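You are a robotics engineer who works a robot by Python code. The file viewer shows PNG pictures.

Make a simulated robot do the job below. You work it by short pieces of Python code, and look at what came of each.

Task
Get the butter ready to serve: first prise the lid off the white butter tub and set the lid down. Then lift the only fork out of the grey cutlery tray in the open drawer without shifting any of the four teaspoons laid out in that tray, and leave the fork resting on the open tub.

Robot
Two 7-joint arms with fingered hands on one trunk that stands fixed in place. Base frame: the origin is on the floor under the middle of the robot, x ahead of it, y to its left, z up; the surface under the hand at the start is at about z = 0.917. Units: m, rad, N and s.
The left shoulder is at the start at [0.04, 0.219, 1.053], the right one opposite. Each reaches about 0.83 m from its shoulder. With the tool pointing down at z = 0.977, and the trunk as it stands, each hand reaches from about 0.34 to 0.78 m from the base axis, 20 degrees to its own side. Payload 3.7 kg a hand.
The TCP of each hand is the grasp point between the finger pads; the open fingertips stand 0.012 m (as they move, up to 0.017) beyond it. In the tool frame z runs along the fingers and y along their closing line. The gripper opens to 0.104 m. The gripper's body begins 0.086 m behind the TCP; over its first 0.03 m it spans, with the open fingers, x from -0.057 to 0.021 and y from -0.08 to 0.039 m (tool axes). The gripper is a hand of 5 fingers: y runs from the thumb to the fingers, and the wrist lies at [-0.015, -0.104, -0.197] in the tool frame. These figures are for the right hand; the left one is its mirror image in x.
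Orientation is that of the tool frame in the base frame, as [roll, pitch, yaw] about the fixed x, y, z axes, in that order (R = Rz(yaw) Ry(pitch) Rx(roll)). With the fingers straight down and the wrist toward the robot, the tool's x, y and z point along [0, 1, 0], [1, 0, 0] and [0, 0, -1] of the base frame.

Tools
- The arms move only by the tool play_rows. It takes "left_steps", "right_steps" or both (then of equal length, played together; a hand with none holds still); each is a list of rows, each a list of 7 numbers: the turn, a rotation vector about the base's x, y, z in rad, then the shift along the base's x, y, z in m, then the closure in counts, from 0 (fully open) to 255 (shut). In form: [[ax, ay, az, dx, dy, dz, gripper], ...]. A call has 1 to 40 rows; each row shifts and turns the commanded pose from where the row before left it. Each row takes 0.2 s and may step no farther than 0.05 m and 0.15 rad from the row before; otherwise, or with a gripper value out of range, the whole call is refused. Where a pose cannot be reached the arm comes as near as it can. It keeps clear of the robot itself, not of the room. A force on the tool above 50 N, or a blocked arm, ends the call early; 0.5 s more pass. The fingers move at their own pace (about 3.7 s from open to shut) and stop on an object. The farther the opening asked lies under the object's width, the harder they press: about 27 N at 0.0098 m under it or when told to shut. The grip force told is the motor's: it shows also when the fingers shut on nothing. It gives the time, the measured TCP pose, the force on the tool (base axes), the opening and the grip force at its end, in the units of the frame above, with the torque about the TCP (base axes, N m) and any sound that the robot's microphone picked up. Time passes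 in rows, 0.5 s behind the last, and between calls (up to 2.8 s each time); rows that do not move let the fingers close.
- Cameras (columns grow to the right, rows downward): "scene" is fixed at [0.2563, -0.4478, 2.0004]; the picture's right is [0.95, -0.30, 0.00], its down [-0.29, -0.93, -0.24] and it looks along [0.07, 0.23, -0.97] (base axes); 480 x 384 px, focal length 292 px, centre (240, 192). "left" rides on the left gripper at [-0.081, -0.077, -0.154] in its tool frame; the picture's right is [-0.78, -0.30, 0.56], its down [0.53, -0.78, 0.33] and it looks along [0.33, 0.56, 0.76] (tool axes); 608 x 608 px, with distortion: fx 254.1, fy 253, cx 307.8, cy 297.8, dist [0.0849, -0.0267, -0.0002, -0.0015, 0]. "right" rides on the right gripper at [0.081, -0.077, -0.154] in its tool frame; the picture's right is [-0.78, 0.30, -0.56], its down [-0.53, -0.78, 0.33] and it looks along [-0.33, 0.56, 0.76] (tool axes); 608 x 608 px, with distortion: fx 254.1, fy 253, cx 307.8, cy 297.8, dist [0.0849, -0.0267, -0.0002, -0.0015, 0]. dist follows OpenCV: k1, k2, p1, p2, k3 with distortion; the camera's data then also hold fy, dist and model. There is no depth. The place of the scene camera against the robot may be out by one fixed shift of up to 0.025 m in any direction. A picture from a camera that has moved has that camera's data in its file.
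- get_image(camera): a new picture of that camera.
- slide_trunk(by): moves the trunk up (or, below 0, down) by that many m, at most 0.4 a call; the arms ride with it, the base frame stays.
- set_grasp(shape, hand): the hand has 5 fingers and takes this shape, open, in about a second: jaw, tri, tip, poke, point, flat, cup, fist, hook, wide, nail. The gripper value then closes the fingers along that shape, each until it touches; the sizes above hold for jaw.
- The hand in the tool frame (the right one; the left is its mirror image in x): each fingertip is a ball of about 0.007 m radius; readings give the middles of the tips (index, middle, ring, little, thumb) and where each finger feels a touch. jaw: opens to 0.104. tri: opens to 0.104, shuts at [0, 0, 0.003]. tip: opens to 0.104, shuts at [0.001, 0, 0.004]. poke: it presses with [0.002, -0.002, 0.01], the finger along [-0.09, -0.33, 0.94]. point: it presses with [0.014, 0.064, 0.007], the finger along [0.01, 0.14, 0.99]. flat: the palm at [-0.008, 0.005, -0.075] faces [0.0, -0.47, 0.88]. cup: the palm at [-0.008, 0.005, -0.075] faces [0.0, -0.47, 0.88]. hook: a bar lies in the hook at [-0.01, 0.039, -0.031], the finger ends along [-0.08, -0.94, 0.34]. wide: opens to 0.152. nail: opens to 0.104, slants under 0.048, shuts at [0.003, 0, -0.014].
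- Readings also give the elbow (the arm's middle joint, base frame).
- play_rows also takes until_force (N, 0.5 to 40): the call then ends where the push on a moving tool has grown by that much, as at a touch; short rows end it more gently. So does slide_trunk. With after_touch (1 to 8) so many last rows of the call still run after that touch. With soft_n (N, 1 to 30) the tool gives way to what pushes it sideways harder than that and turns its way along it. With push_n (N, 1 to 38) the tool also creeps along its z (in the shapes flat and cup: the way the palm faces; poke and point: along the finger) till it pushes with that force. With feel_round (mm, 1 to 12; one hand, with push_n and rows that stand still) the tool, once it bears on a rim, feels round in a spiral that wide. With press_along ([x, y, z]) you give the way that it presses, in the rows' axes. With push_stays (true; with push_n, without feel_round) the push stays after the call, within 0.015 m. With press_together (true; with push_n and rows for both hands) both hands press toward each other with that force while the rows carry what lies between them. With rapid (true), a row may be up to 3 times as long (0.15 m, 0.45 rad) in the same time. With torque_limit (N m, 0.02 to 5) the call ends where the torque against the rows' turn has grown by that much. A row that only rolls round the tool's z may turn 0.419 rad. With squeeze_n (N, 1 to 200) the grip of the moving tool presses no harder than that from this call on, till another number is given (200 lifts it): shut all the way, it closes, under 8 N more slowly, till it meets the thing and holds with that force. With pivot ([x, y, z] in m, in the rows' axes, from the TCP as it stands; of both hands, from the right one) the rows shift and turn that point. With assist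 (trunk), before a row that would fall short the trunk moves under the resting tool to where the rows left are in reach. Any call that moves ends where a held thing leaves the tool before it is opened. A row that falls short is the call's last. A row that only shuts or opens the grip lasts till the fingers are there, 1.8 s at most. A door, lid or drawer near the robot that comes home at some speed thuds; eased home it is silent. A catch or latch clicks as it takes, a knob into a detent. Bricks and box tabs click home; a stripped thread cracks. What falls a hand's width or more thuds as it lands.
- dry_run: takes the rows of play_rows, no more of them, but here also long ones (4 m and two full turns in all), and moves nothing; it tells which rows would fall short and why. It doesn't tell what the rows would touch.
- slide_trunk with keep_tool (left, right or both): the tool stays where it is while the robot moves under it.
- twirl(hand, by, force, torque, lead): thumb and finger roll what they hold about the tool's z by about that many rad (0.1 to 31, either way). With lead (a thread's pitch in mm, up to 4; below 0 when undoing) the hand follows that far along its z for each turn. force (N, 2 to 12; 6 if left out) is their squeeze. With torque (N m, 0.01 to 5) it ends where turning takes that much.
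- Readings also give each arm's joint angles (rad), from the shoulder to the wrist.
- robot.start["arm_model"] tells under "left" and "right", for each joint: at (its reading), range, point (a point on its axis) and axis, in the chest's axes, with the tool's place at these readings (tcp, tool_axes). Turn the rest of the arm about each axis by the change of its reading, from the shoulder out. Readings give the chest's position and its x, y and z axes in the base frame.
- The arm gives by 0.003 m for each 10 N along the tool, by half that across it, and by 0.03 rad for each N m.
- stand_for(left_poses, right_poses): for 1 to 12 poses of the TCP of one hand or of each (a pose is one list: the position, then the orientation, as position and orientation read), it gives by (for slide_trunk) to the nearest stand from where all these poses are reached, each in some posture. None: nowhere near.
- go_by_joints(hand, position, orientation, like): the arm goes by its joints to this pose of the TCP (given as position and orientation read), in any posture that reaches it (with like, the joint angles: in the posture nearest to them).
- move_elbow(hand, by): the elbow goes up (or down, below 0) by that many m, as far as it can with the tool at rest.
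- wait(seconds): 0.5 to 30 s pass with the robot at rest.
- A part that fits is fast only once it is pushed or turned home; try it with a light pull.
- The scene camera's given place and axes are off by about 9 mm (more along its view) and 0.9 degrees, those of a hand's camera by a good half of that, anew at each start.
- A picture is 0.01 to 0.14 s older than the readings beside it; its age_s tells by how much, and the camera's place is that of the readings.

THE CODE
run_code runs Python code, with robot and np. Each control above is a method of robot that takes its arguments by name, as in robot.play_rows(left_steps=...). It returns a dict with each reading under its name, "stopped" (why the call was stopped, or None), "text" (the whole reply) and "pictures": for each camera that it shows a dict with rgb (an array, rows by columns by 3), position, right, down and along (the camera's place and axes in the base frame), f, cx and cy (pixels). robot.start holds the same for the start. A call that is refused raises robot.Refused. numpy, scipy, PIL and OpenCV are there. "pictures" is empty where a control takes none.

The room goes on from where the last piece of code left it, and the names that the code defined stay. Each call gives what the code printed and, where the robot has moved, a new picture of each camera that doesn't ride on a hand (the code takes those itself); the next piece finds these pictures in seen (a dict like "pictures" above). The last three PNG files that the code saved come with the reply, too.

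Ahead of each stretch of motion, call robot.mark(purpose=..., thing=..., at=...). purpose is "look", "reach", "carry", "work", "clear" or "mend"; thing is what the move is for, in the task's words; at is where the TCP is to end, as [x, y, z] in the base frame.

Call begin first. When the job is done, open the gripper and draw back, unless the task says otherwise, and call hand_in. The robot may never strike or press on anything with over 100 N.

Request:
begin()

```text
The code runs in /workdir/runs/start0.
t: 0.0
left_position: [0.5646, 0.1655, 1.154]
left_orientation: [-3.139, 0.001, 1.57]
left_ft_force: [-0.9, -0.1, 0.0]
left_moment: [-0.02, 0.0, 0.01]
left_opening: 0.1038
left_grasp_force: 0.0
left_shape: jaw
left_fingertips: [[-0.0057, 0.0576, 0.0031], [0.0107, 0.0588, 0.0041], [0.0281, 0.0602, 0.0001], [0.0424, 0.0568, -0.0194], [0.0009, -0.0589, 0.0027]]
left_joint angles: [1.801, 0.403, -0.843, 1.276, 1.007, -1.939, 0.623]
left_elbow: [0.325, 0.3304, 1.1337]
right_position: [0.5518, -0.2091, 1.1973]
right_orientation: [-3.139, -0.001, 1.57]
right_ft_force: [-0.8, 0.0, 0.1]
right_moment: [0.01, 0.01, 0.01]
right_opening: 0.1036
right_grasp_force: 0.0
right_shape: jaw
right_fingertips: [[0.0067, 0.0582, 0.0032], [-0.0109, 0.0591, 0.0043], [-0.028, 0.0591, 0.0004], [-0.043, 0.0573, -0.0195], [0.0001, -0.059, 0.0016]]
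right_joint angles: [2.021, 0.515, -1.08, 1.173, -1.892, 1.857, -2.573]
right_elbow: [0.2934, -0.3599, 1.1862]
trunk travel left (down, up): [-0.29, 0.181]
chest position: [0.0021, 0.0011, 1.0525]
chest axes: [[1.0, 0.0, -0.0024], [0.0, 1.0, 0.0002], [0.0024, -0.0002, 1.0]]
at 0 s; pictures: scene
```

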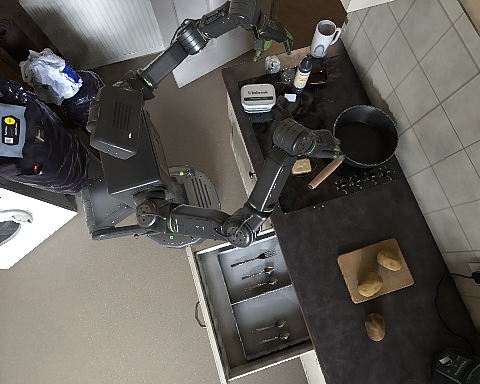

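```python
from PIL import Image
import json
print(robot.start.keys())
print(robot.start['text'])
print(robot.start['arm_model'])
def save(p,name,crop=None,scale=1):
    im=Image.fromarray(np.asarray(p['rgb']).astype(np.uint8))
    if crop: im=im.crop(crop)
    if scale!=1: im=im.resize((int(im.width*scale),int(im.height*scale)),Image.LANCZOS)
    im.save(name)
P={}
for c in ['scene','left','right']:
    r=robot.get_image(camera=c)
    P[c]=r['pictures'][c]
    print({k:v for k,v in P[c].items() if k!='rgb'})
save(P['scene'],'s.png',scale=3)
save(P['left'],'l.png',scale=2)
save(P['right'],'r.png',scale=2)
```

```text
dict_keys(['stopped', 'text', 't', 'left_position', 'left_orientation', 'left_ft_force', 'left_moment', 'left_opening', 'left_grasp_force', 'left_shape', 'left_fingertips', 'left_joint angles', 'left_elbow', 'right_position', 'right_orientation', 'right_ft_force', 'right_moment', 'right_opening', 'right_grasp_force', 'right_shape', 'right_fingertips', 'right_joint angles', 'right_elbow', 'trunk travel left (down, up)', 'chest position', 'chest axes', 'pictures', 'arm_model'])
t: 0.0
left_position: [0.5646, 0.1655, 1.154]
left_orientation: [-3.139, 0.001, 1.57]
left_ft_force: [-0.9, -0.1, 0.0]
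left_moment: [-0.02, 0.0, 0.01]
left_opening: 0.1038
left_grasp_force: 0.0
left_shape: jaw
left_fingertips: [[-0.0057, 0.0576, 0.0031], [0.0107, 0.0588, 0.0041], [0.0281, 0.0602, 0.0001], [0.0424, 0.0568, -0.0194], [0.0009, -0.0589, 0.0027]]
left_joint angles: [1.801, 0.403, -0.843, 1.276, 1.007, -1.939, 0.623]
left_elbow: [0.325, 0.3304, 1.1337]
right_position: [0.5518, -0.2091, 1.1973]
right_orientation: [-3.139, -0.001, 1.57]
right_ft_force: [-0.8, 0.0, 0.1]
right_moment: [0.01, 0.01, 0.01]
right_opening: 0.1036
right_grasp_force: 0.0
right_shape: jaw
right_fingertips: [[0.0067, 0.0582, 0.0032], [-0.0109, 0.0591, 0.0043], [-0.028, 0.0591, 0.0004], [-0.043, 0.0573, -0.0195], [0.0001, -0.059, 0.0016]]
right_joint angles: [2.021, 0.515, -1.08, 1.173, -1.892, 1.857, -2.573]
right_elbow: [0.2934, -0.3599, 1.1862]
trunk travel left (down, up): [-0.29, 0.181]
chest position: [0.0021, 0.0011, 1.0525]
chest axes: [[1.0, 0.0, -0.0024], [0.0, 1.0, 0.0002], [0.0024, -0.0002, 1.0]]
{'left': {'at': [1.80153, 0.40317, -0.84387, 1.27653, 1.00758, -1.93941, 0.62238], 'range': [[-1.15192, 2.96706], [-0.40143, 2.56563], [-2.56563, 2.56563], [0.03491, 2.51327], [-2.86234, 2.86234], [-2.00713, 2.00713], [-3.00197, 3.00197]], 'point': [[0.0375, 0.1509, 0.0006], [0.0375, 0.2194, 0.0006], [0.1226, 0.2567, 0.0209], [0.324, 0.3301, 0.0823], [0.3765, 0.2906, 0.1521], [0.4532, 0.1824, 0.3005], [0.4865, 0.1824, 0.2567]], 'axis': [[0.0, -1.0, 0.0002], [-0.2311, 0.0002, 0.9729], [-0.8949, -0.3924, -0.2125], [0.4264, -0.6115, -0.6666], [-0.3856, 0.5438, -0.7454], [-0.4643, -0.8125, -0.3525], [-0.6049, 0.0001, 0.7963]], 'slides': [False, False, False, False, False, False, False], 'tcp': [0.5584, 0.1673, 0.1037], 'tool_axes': [[0.0, 1.0, -0.0002], [1.0, 0.0, 0.0039], [0.0039, -0.0002, -1.0]]}, 'right':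 {'at': [2.02144, 0.5154, -1.08036, 1.17321, -1.89159, 1.85633, -2.57279], 'range': [[-1.15192, 2.96706], [-0.40143, 2.56563], [-2.56563, 2.56563], [0.03491, 2.51327], [-2.86234, 2.86234], [-2.00713, 2.00713], [-3.00197, 3.00197]], 'point': [[0.0375, -0.1504, 0.0007], [0.0375, -0.2189, 0.0007], [0.1119, -0.2658, 0.037], [0.2893, -0.3598, 0.1338], [0.3467, -0.3264, 0.203], [0.4409, -0.2235, 0.345], [0.4741, -0.2235, 0.3012]], 'axis': [[0.0, -1.0, 0.0002], [0.4377, -0.0002, -0.8991], [0.7823, -0.4927, 0.381], [-0.5948, -0.4097, 0.6916], [0.4732, 0.517, 0.7133], [-0.4291, 0.8424, -0.3259], [0.6049, 0.0, -0.7963]], 'slides': [False, False, False, False, False, False, False], 'tcp': [0.5461, -0.2085, 0.1481], 'tool_axes': [[-0.0001, 1.0, -0.0001], [1.0, 0.0001, 0.0038], [0.0038, -0.0001, -1.0]]}}
{'position': array([ 0.2563, -0.4478,  2.0004]), 'right': array([ 0.9545, -0.2981,  0.    ]), 'down': array([-0.2893, -0.9263, -0.2413]), 'along': array([ 0.0719,  0.2303, -0.9705]), 'f': 292.5, 'cx': 240.0, 'cy': 192.0, 'age_s': 0.098}
{'position': array([0.4872, 0.0854, 1.308 ]), 'right': array([-0.296 , -0.7768, -0.5559]), 'down': array([-0.7768,  0.5344, -0.3329]), 'along': array([ 0.5557,  0.3333, -0.7617]), 'f': 254.1, 'cx': 307.8, 'cy': 297.8, 'fy': 253.0, 'dist': array([ 0.0849, -0.0267, -0.0002, -0.0015,  0.    ]), 'model': 'radial', 'age_s': 0.083}
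{'position': array([ 0.475 , -0.1274,  1.3524]), 'right': array([ 0.2965, -0.7762,  0.5564]), 'down': array([-0.7768, -0.5349, -0.3323]), 'along': array([ 0.5556, -0.3337, -0.7616]), 'f': 254.1, 'cx': 307.8, 'cy': 297.8, 'fy': 253.0, 'dist': array([ 0.0849, -0.0267, -0.0002, -0.0015,  0.    ]), 'model': 'radial', 'age_s': 0.072}
at 0 s; pictures: s.png, l.png, r.png
```

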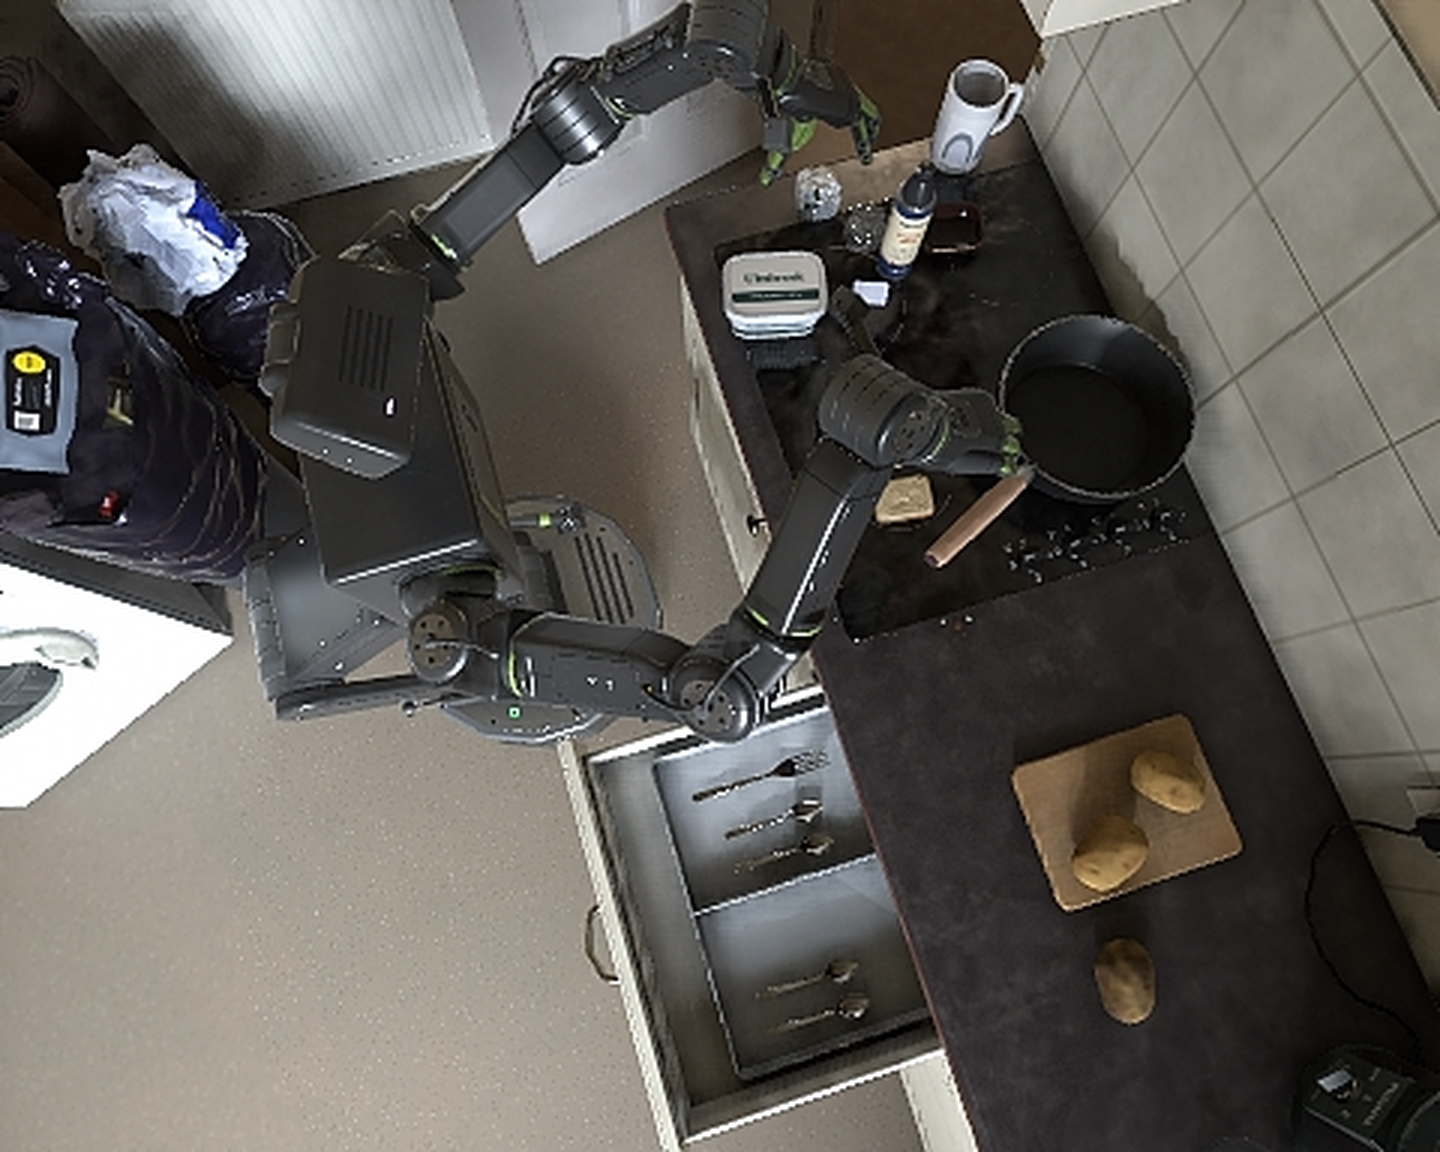

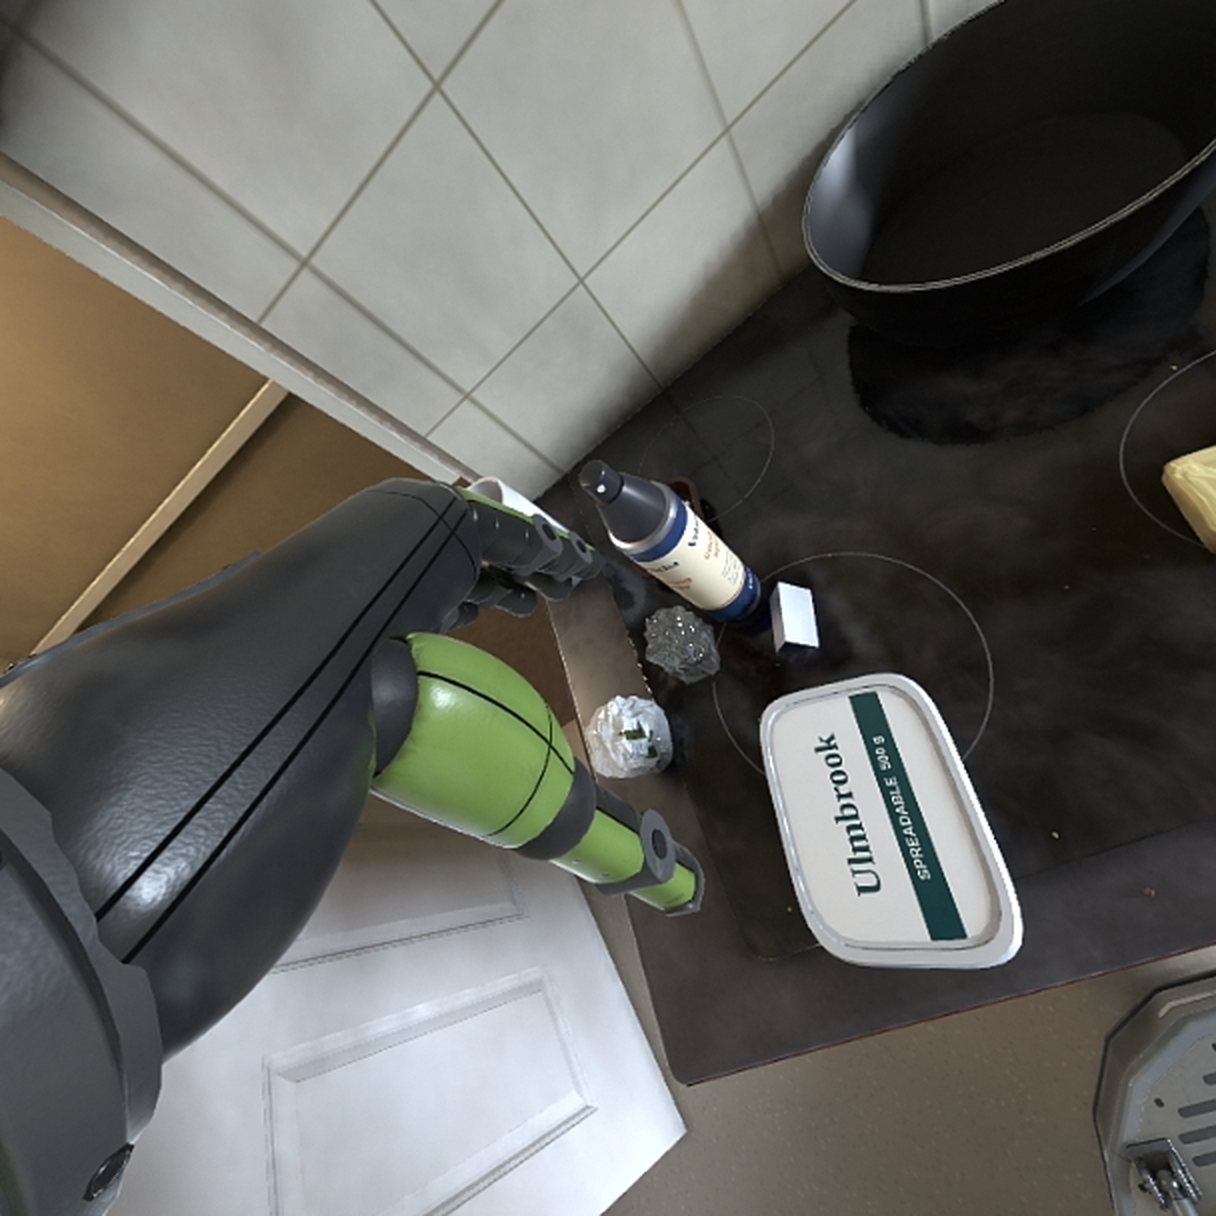

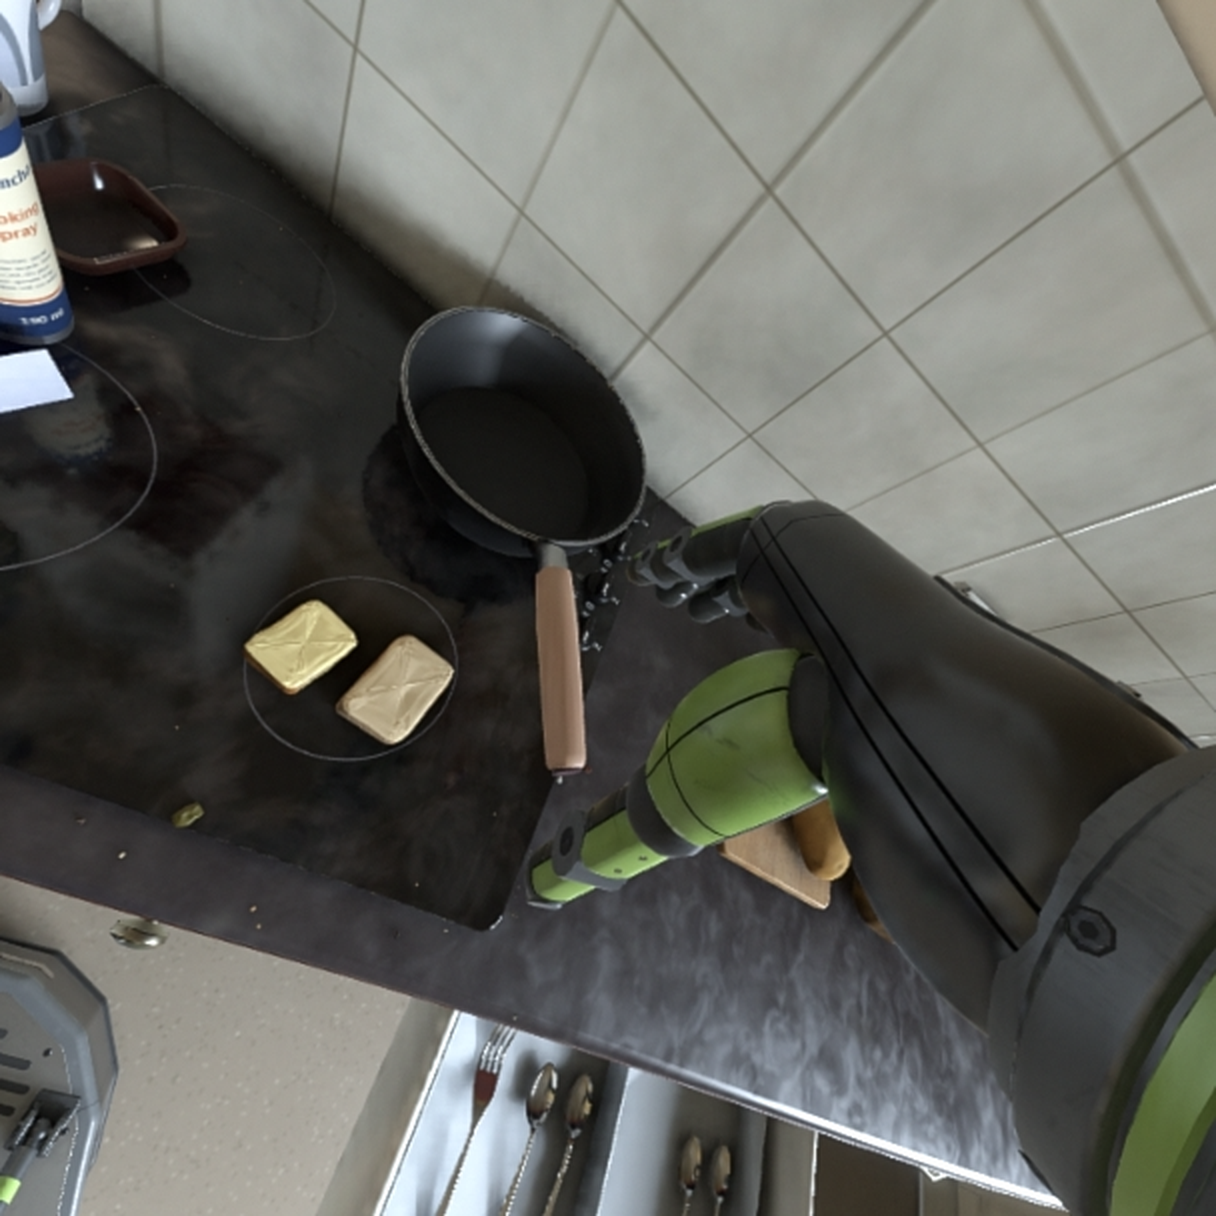

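```python
import cv2
from scipy.spatial.transform import Rotation as Rot
def K_of(p):
    return np.array([[p['f'],0,p['cx']],[0,p.get('fy',p['f']),p['cy']],[0,0,1.]])
def Rc(p): return np.array([p['right'],p['down'],p['along']]).T
def ray(p,u,v):
    d=np.asarray(p.get('dist',np.zeros(5)),float)
    xy=cv2.undistortPointsIter(np.array([[[u,v]]],float),K_of(p),d,None,None,(cv2.TERM_CRITERIA_COUNT|cv2.TERM_CRITERIA_EPS,100,1e-9))[0,0]
    r=Rc(p)@np.array([xy[0],xy[1],1.]); return np.array(p['position']),r/np.linalg.norm(r)
def atz(p,u,v,z):
    o,r=ray(p,u,v); return o+r*(z-o[2])/r[2]
def proj(p,X):
    X=np.atleast_2d(np.array(X,float)); Xc=(X-p['position'])@Rc(p)
    d=np.asarray(p.get('dist',np.zeros(5)),float)
    return cv2.projectPoints(Xc,np.zeros(3),np.zeros(3),K_of(p),d)[0][:,0]
def tri(*obs):
    A=np.zeros((3,3));b=np.zeros(3);L=[]
    for p,u,v in obs:
        o,r=ray(p,u,v);M=np.eye(3)-np.outer(r,r);A+=M;b+=M@o;L.append((o,M))
    X=np.linalg.solve(A,b);return X,[np.linalg.norm(M@(X-o)) for o,M in L]
def ortho(p,z,x0,x1,y0,y1,res=0.0005,name=None,grid=0.02,gain=1):
    # picture: up=+x, left=+y
    xs=np.arange(x1,x0,-res);ys=np.arange(y1,y0,-res)
    XX,YY=np.meshgrid(xs,ys,indexing='ij')
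    uv=proj(p,np.stack([XX.ravel(),YY.ravel(),np.full(XX.size,z)],1)).reshape(len(xs),len(ys),2).astype(np.float32)
    im=cv2.remap(np.asarray(p['rgb']).astype(np.uint8),uv[...,0],uv[...,1],cv2.INTER_CUBIC)
    if gain!=1: im=(255*(im/255.)**(1/gain)).astype(np.uint8)
    im=np.ascontiguousarray(im)
    if grid:
        for x in np.arange(np.ceil(x0/grid)*grid,x1,grid):
            r=int(round((x1-x)/res)); cv2.line(im,(0,r),(12,r),(255,255,0),1); cv2.putText(im,'%.2f'%x,(14,r+4),0,0.4,(255,255,0),1)
            for y in np.arange(np.ceil(y0/grid)*grid,y1,grid):
                c=int(round((y1-y)/res)); cv2.circle(im,(c,r),1,(255,0,0),-1)
        for y in np.arange(np.ceil(y0/grid)*grid,y1,grid):
            c=int(round((y1-y)/res)); cv2.line(im,(c,0),(c,12),(255,255,0),1); cv2.putText(im,'%.2f'%y,(c-16,24),0,0.4,(255,255,0),1)
    if name: Image.fromarray(im).save(name)
    return im
np.set_printoptions(precision=4,suppress=True)
save(P['scene'],'a.png',crop=(225,45,345,135),scale=10)
save(P['left'],'b.png',crop=(360,315,540,505),scale=6)
save(P['scene'],'c.png',crop=(180,225,330,384),scale=7)
```

```text
at 0 s; pictures: a.png, b.png, c.png
```

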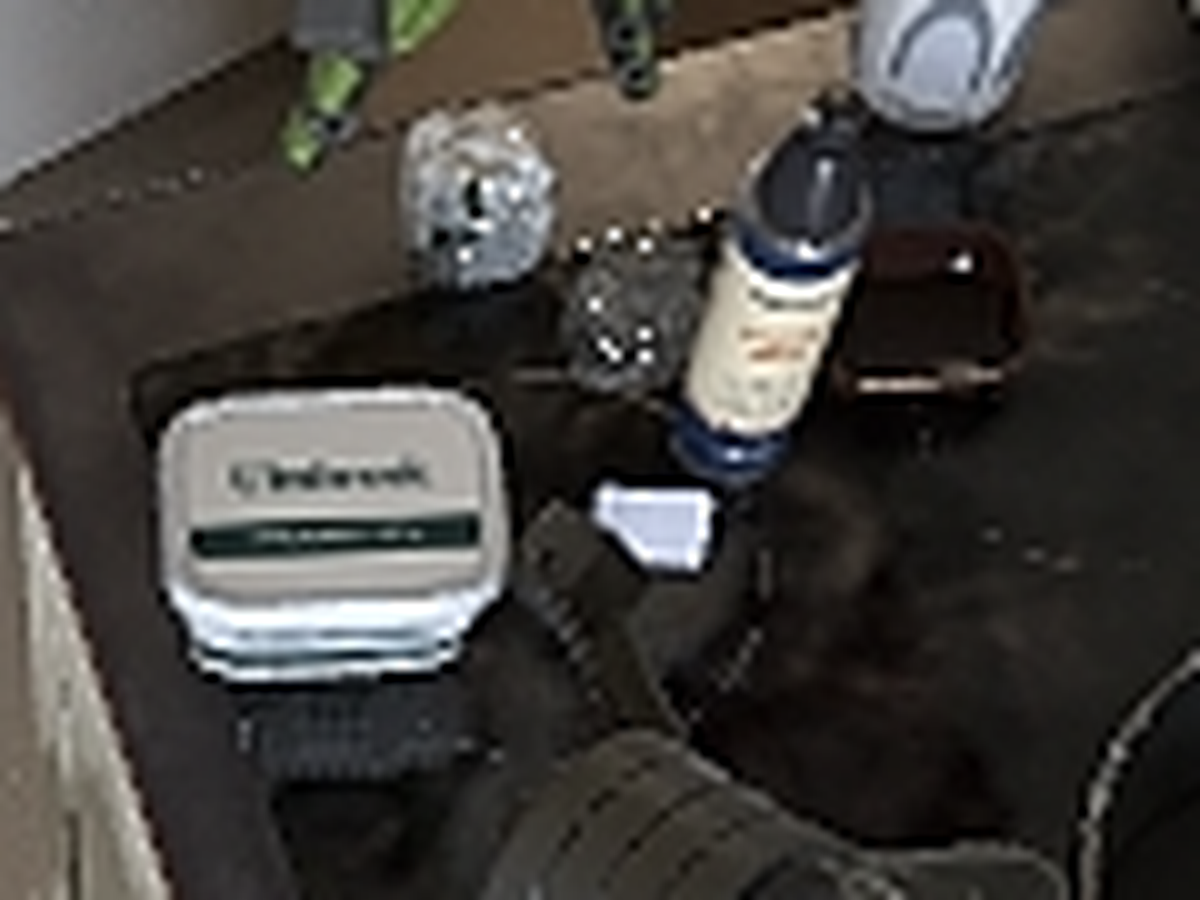

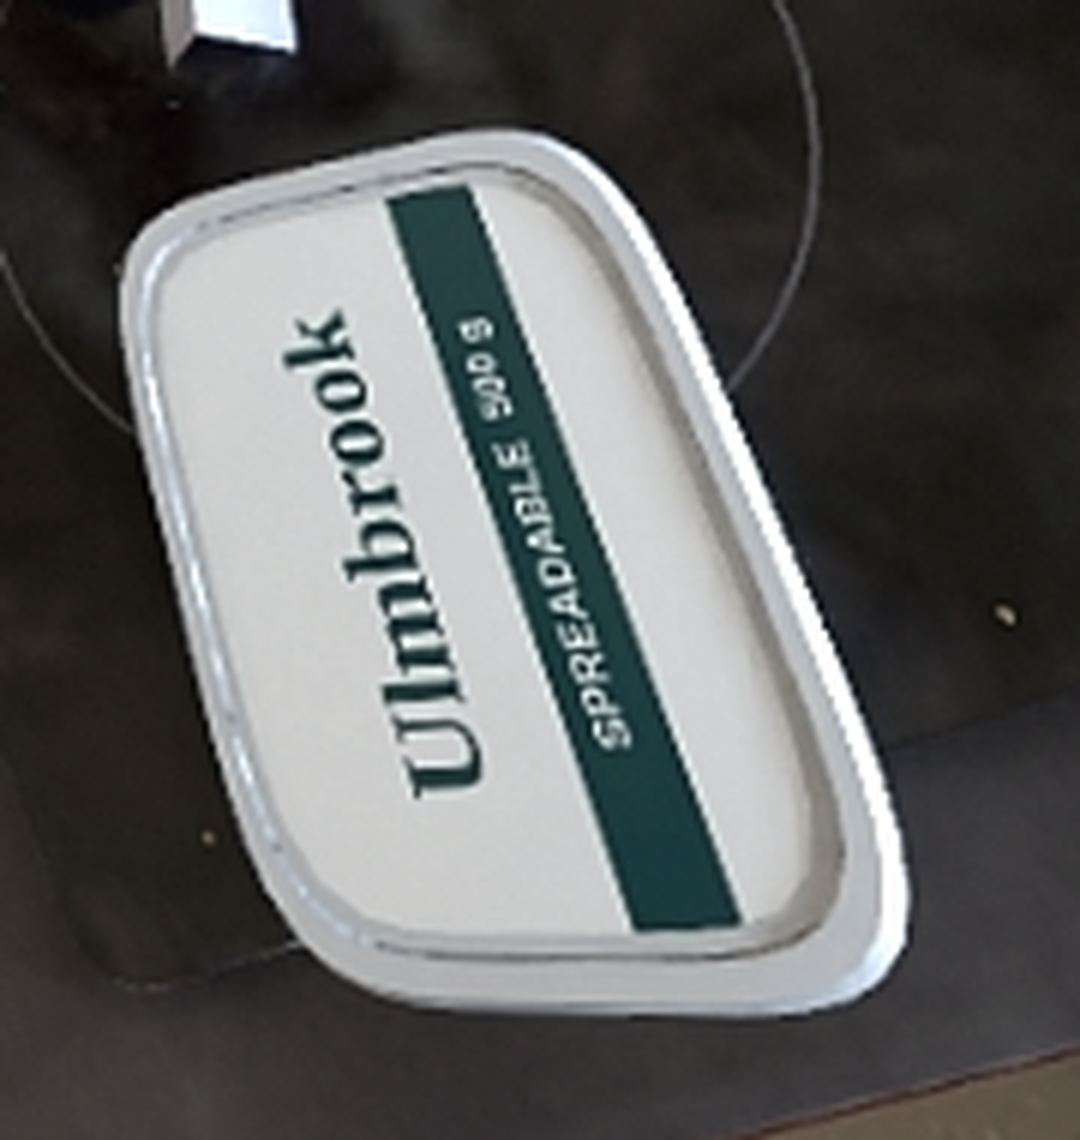

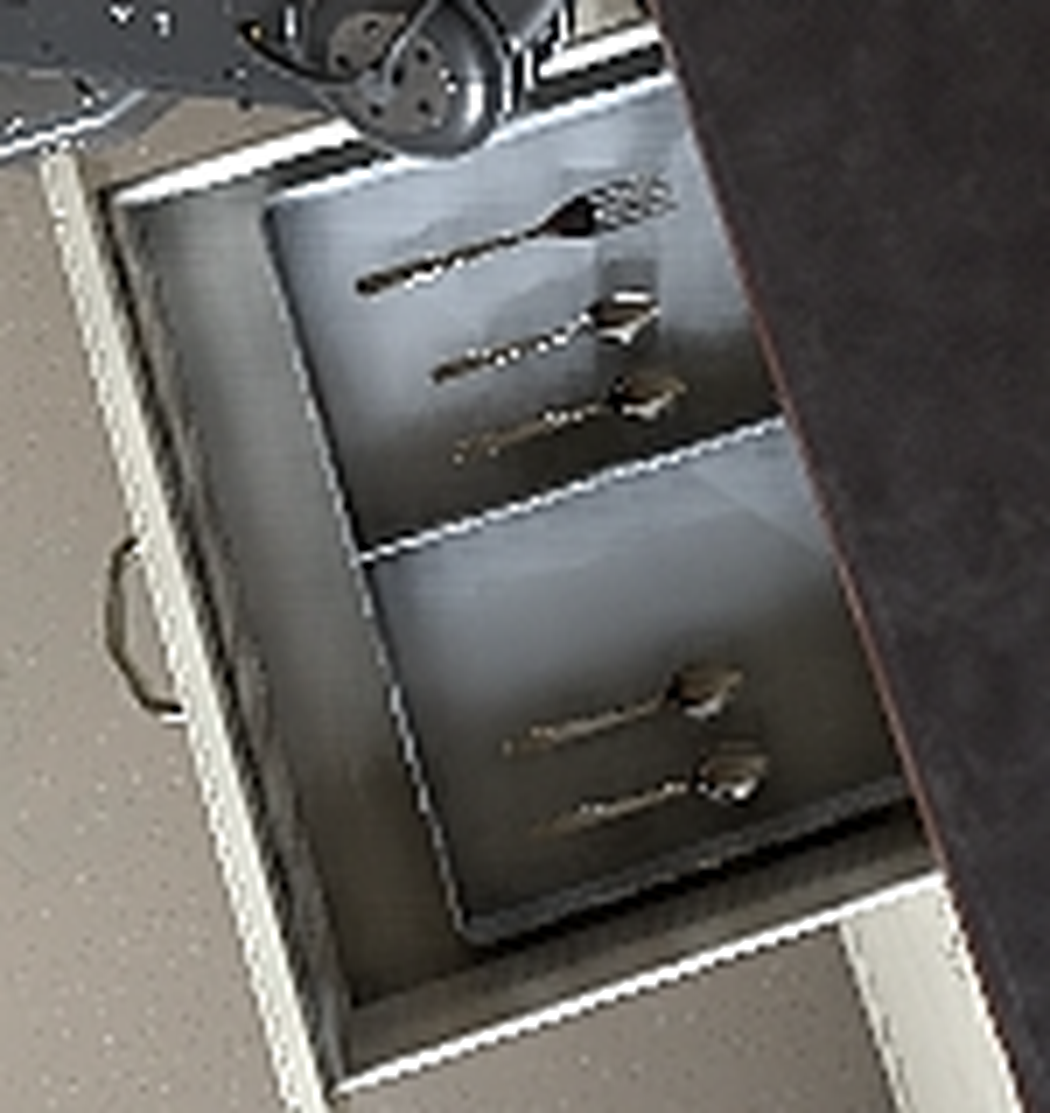

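```python
def cp(u,v,crop,s): return (u/s+crop[0]-0.5, v/s+crop[1]-0.5)
for l,s in [((632,930),(190,527)),((742,922),(192,560)),((385,199),(478,512)),((468,186),(480,545))]:
    print(tri((P['left'],*cp(*l,(360,315),6)),(P['scene'],*cp(*s,(225,45),10))))
# counter corner
print(tri((P['left'],*cp(685,1085,(0,0),2)),(P['scene'],*cp(665,209,(0,0),3))))
print('hob corner', tri((P['right'],*cp(495,930,(0,0),2)),(P['scene'],*cp(853,641,(0,0),3))))
print('paper', tri((P['right'],*cp(73,398,(0,0),2)),(P['left'],*cp(810,589,(0,0),2))),tri((P['right'],*cp(73,398,(0,0),2)),(P['scene'],*cp(703,570,(225,45),10))))
print('spoon tip', tri((P['right'],*cp(551,1063,(0,0),2)),(P['scene'],*cp(661,303,(180,225),7))))
print('spoon tip', tri((P['right'],*cp(586,1074,(0,0),2)),(P['scene'],*cp(685,382,(180,225),7))))
print('spoon tip', tri((P['right'],*cp(694,1135,(0,0),2)),(P['scene'],*cp(742,675,(180,225),7))))
ortho(P['left'],0.98,0.35,0.75,-0.1,0.3,name='a.png')
ortho(P['scene'],0.917,0.0,1.1,-0.9,0.4,res=0.001,name='b.png',grid=0.05,gain=1.4)
ortho(P['right'],0.917,0.2,1.0,-0.6,0.3,res=0.001,name='c.png',grid=0.05,gain=1.4)
```

```text
(array([0.4562, 0.1384, 1.0045]), [np.float64(0.0029625494529243817), np.float64(0.002962549452924379)])
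(array([0.4532, 0.1246, 1.0043]), [np.float64(0.003447968184747519), np.float64(0.0034479681847474587)])
(array([0.5606, 0.1099, 1.0112]), [np.float64(0.0016922234071871031), np.float64(0.001692223407186969)])
(array([0.5571, 0.0973, 1.0096]), [np.float64(0.001538802981592026), np.float64(0.0015388029815920478)])
(array([0.4201, 0.3336, 0.9274]), [np.float64(0.005669839874958767), np.float64(0.005669839874958758)])
hob corner (array([ 0.4698, -0.3193,  0.9238]), [np.float64(0.002215458313776558), np.float64(0.0022154583137767264)])
paper (array([0.6658, 0.0982, 0.9311]), [np.float64(0.0007517792720790955), np.float64(0.0007517792720790929)]) (array([0.6439, 0.0745, 0.9805]), [np.float64(0.0023978817916252087), np.float64(0.0023978817916253292)])
spoon tip (array([ 0.3874, -0.5017,  0.7589]), [np.float64(0.001834275107253809), np.float64(0.0018342751072539046)])
spoon tip (array([ 0.3866, -0.5482,  0.7551]), [np.float64(0.0017981424791884723), np.float64(0.001798142479188504)])
spoon tip (array([ 0.3656, -0.7084,  0.7525]), [np.float64(0.0017657667366662497), np.float64(0.0017657667366660702)])
at 0 s; pictures: a.png, b.png, c.png
```

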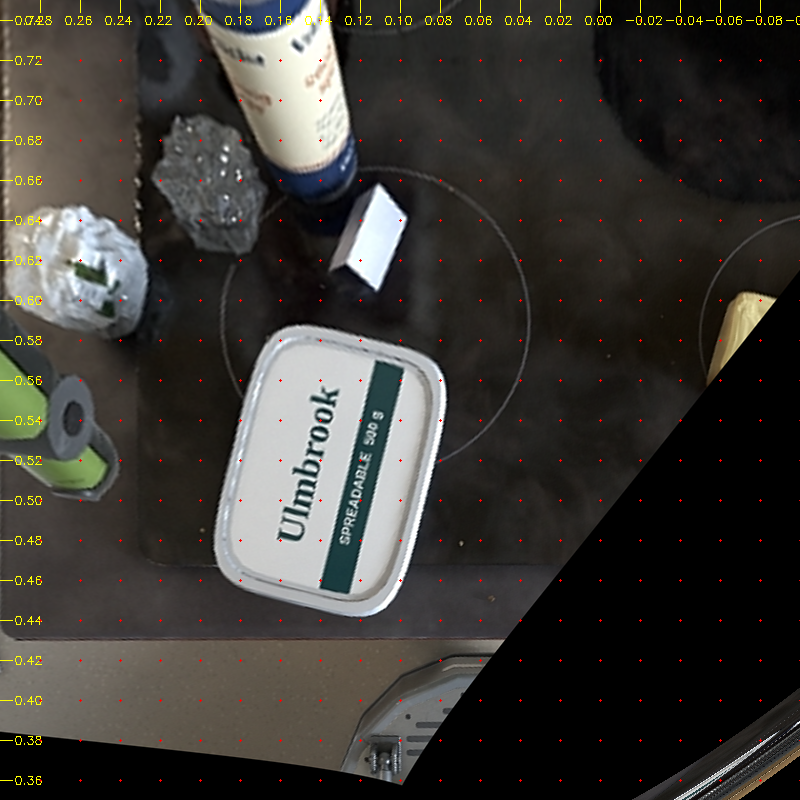

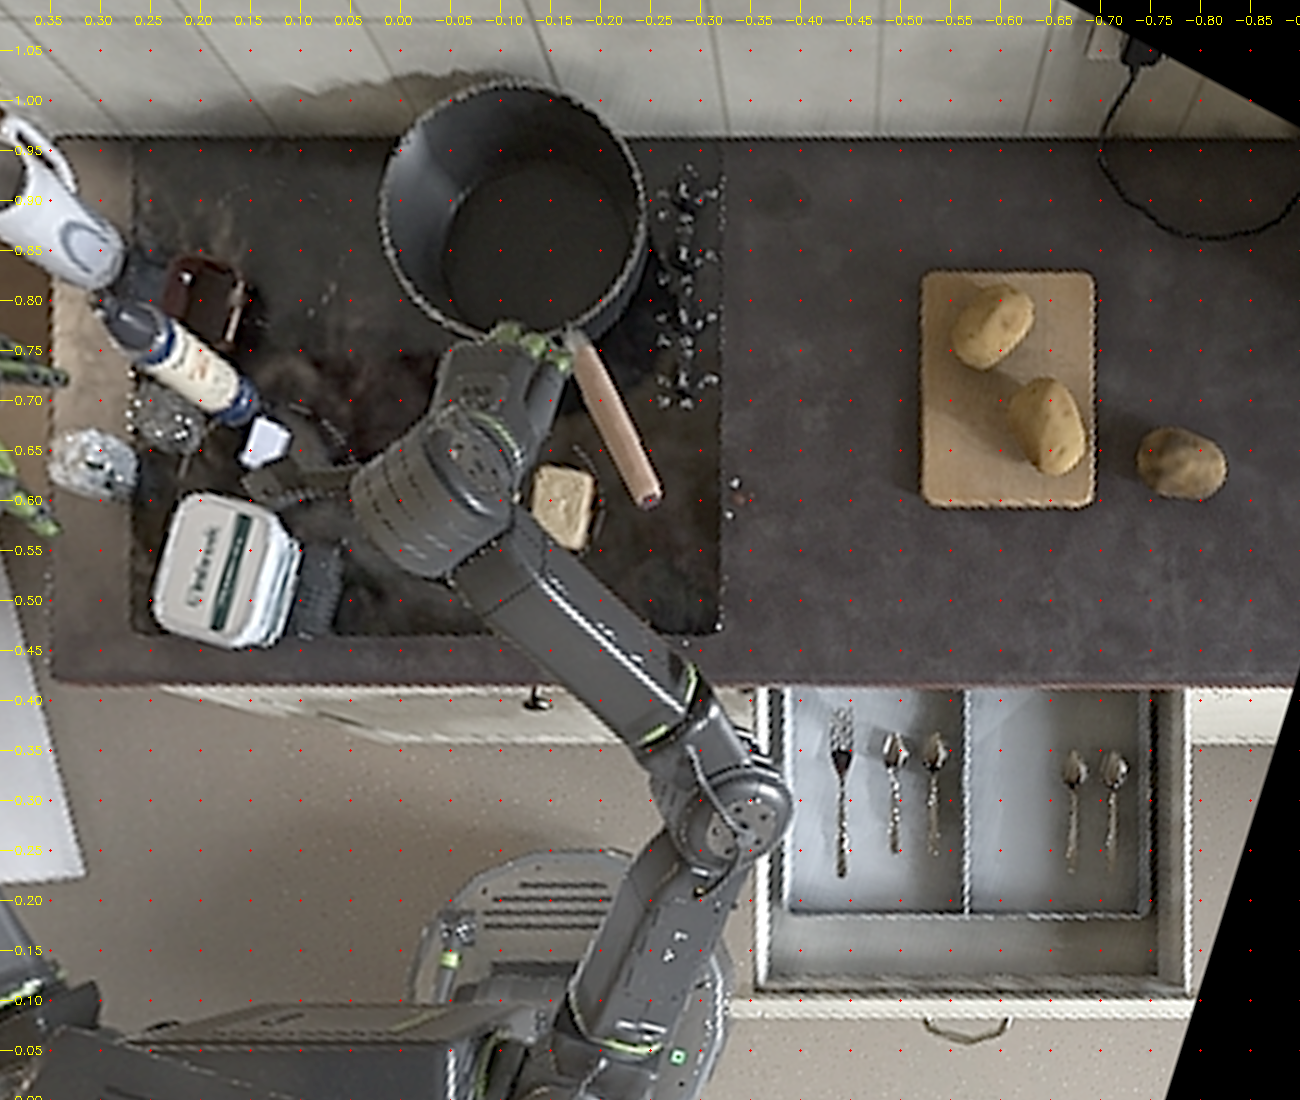

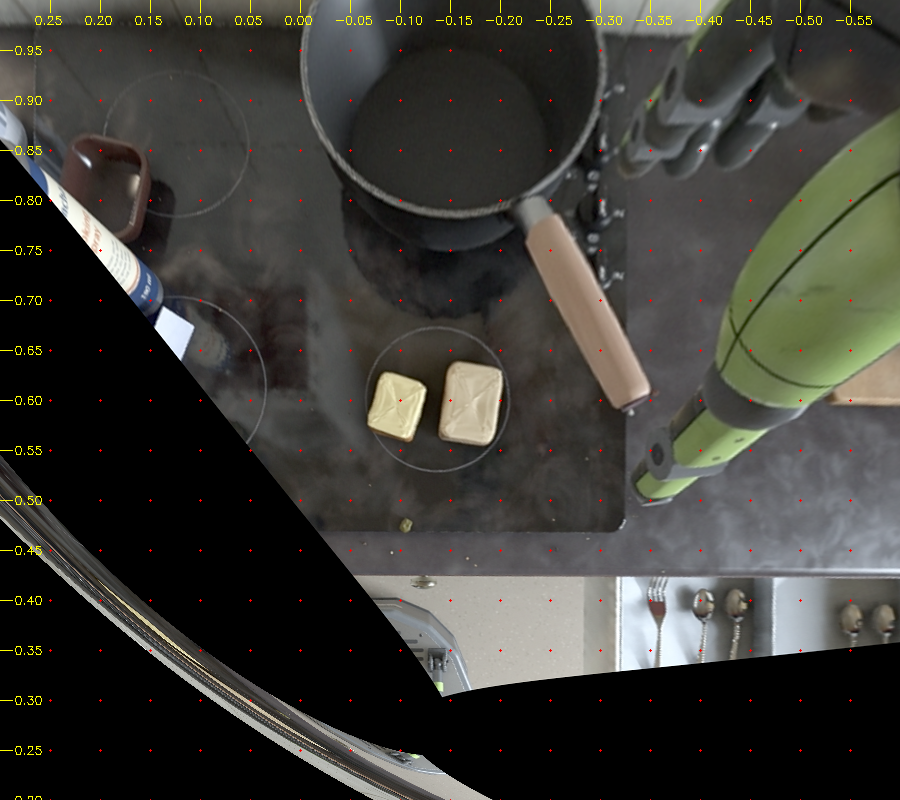

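```python
def avg(c,n=6):
    ims=[]
    for i in range(n):
        p=robot.get_image(camera=c)['pictures'][c]; ims.append(np.asarray(p['rgb']).astype(float))
    p=dict(p); p['rgb']=np.mean(ims,0).round().astype(np.uint8); return p
P={c:avg(c) for c in P}
a=ortho(P['left'],0.917,0.38,0.78,-0.15,0.38,grid=0.02,gain=1.6,name='a.png')
b=ortho(P['scene'],0.917,0.38,0.78,-0.15,0.38,grid=0.02,gain=1.6,name='b.png')
c=ortho(P['right'],0.917,0.38,0.78,-0.15,0.38,grid=0.02,gain=1.6,name='c.png')
print(robot.get_image(camera='scene')['text'])
```

```text
taken
at 0 s; pictures: a.png, b.png, c.png
```

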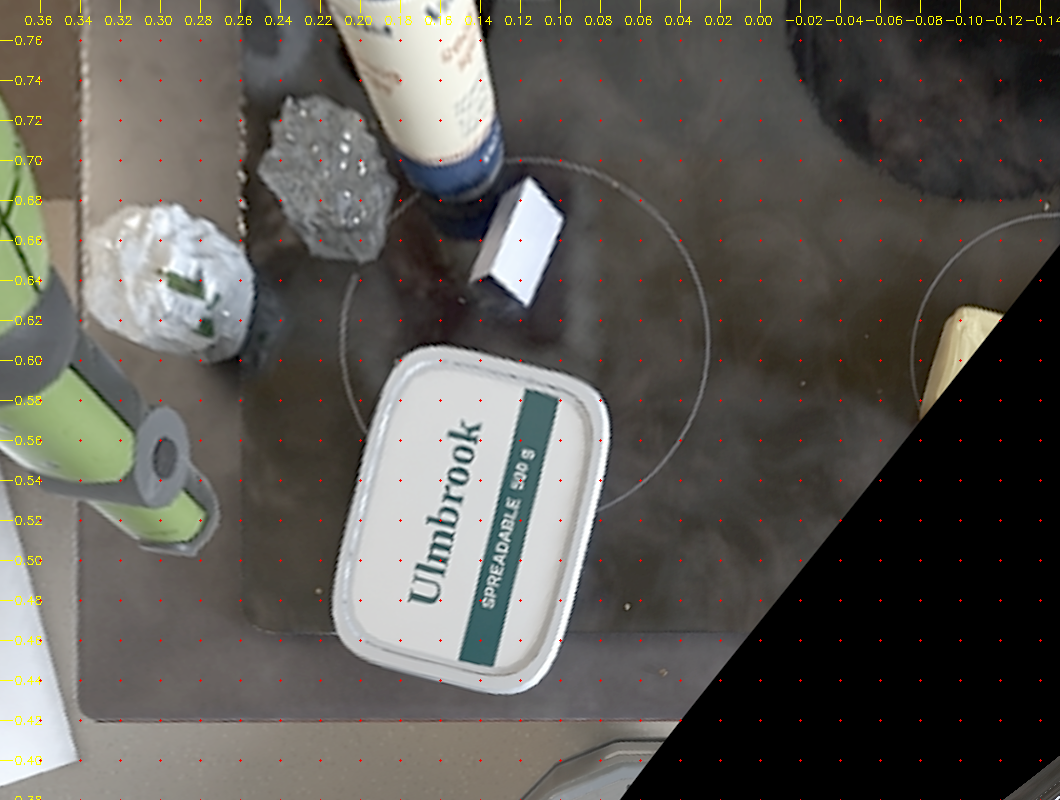

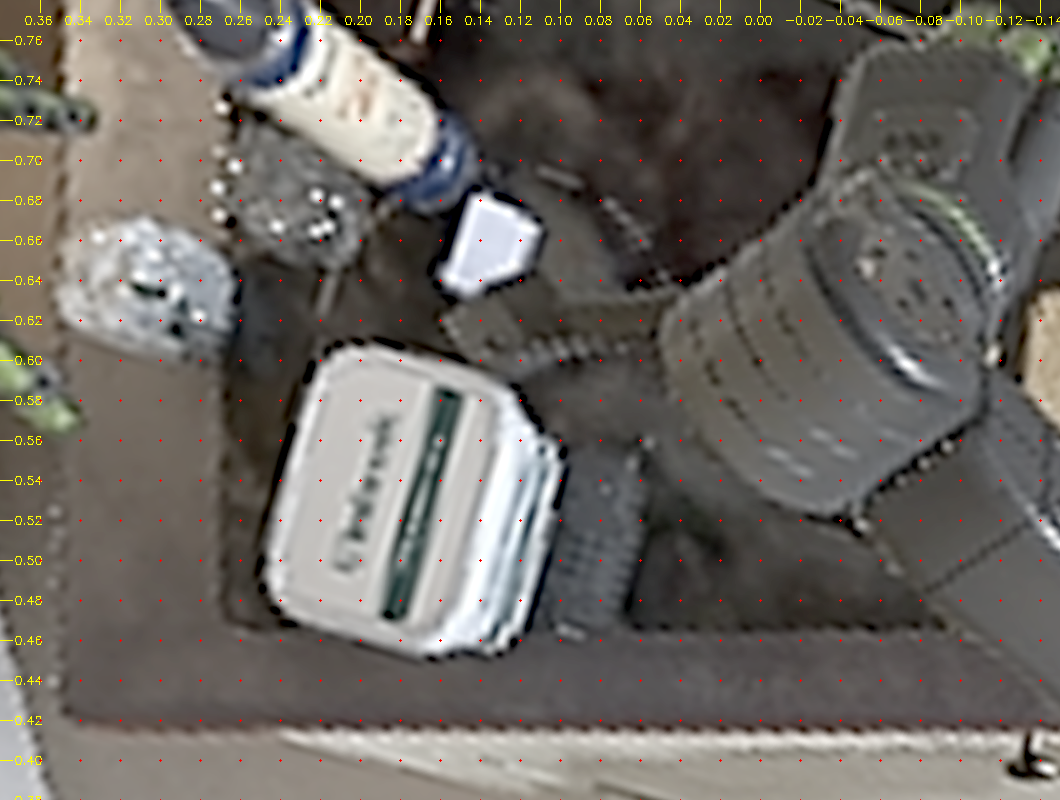

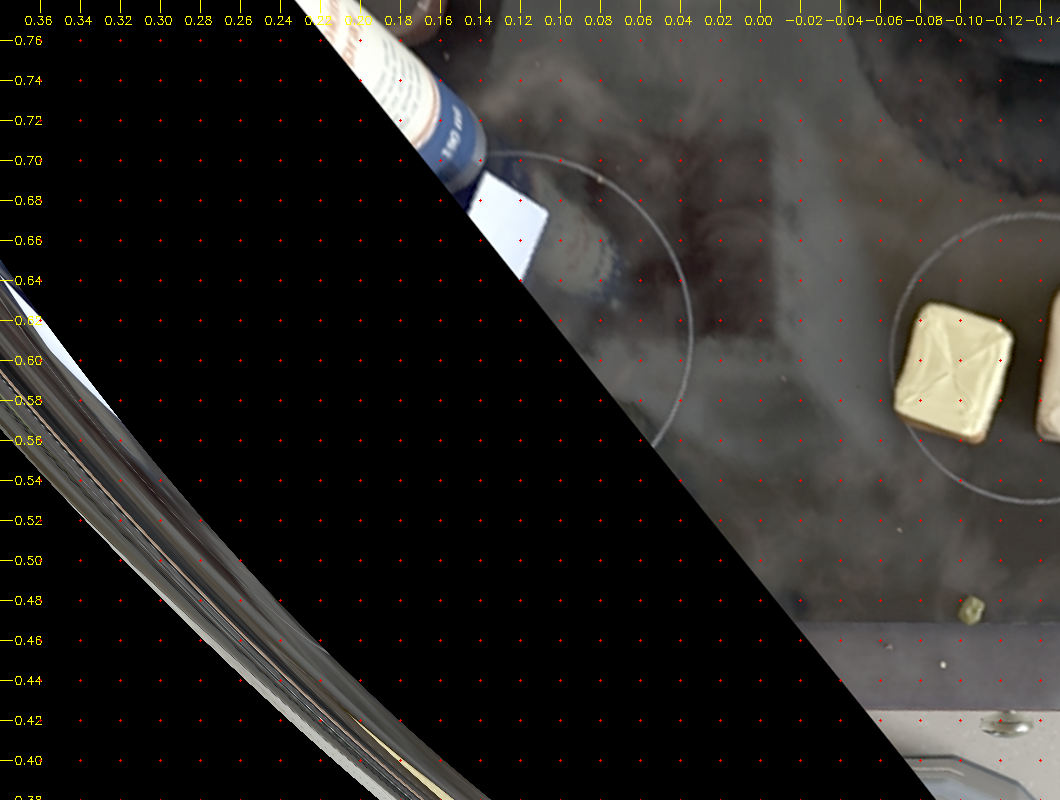

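```python
S=dict(robot.start)
def pose(h,s=None):
    s=s or S
    return np.array(s[h+'_position'],float),Rot.from_euler('xyz',s[h+'_orientation']).as_matrix()
def plane_view(p,O,a,b,a0,a1,b0,b1,res=0.00025,name=None,grid=0.01,gain=1.3,marks=()):
    # picture right = a, down = b
    A=np.arange(a0,a1,res);B=np.arange(b0,b1,res)
    BB,AA=np.meshgrid(B,A,indexing='ij')
    X=O+AA.reshape(-1,1)*a+BB.reshape(-1,1)*b
    uv=proj(p,X).reshape(len(B),len(A),2).astype(np.float32)
    im=cv2.remap(np.asarray(p['rgb']).astype(np.uint8),uv[...,0],uv[...,1],cv2.INTER_CUBIC)
    im=np.ascontiguousarray((255*(im/255.)**(1/gain)).astype(np.uint8))
    for x in np.arange(np.ceil(a0/grid)*grid,a1,grid):
        c=int(round((x-a0)/res)); cv2.putText(im,'%d'%round(x*1000),(c-12,14),0,0.4,(255,255,0),1)
        for y in np.arange(np.ceil(b0/grid)*grid,b1,grid):
            cv2.circle(im,(c,int(round((y-b0)/res))),1,(255,0,0),-1)
    for y in np.arange(np.ceil(b0/grid)*grid,b1,grid):
        cv2.putText(im,'%d'%round(y*1000),(2,int(round((y-b0)/res))+4),0,0.4,(255,255,0),1)
    for m in marks:
        cv2.circle(im,(int(round((m[0]-a0)/res)),int(round((m[1]-b0)/res))),int(m[2]/res),(0,255,255),1)
    if name: Image.fromarray(im).save(name)
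    return im
for h,sg,n in [('left',-1,'a.png'),('right',1,'b.png')]:
    p,R=pose(h); ft=np.array(S[h+'_fingertips'])
    plane_view(P[h],p+R[:,0]*0.003*sg,R[:,1],R[:,2],-0.1,0.1,-0.13,0.04,name=n,marks=[(ft[0,1],ft[0,2],0.007),(ft[4,1],ft[4,2],0.007)])
save(P['scene'],'c.png',crop=(215,0,315,75),scale=10)
```

```text
at 0 s; pictures: a.png, b.png, c.png
```

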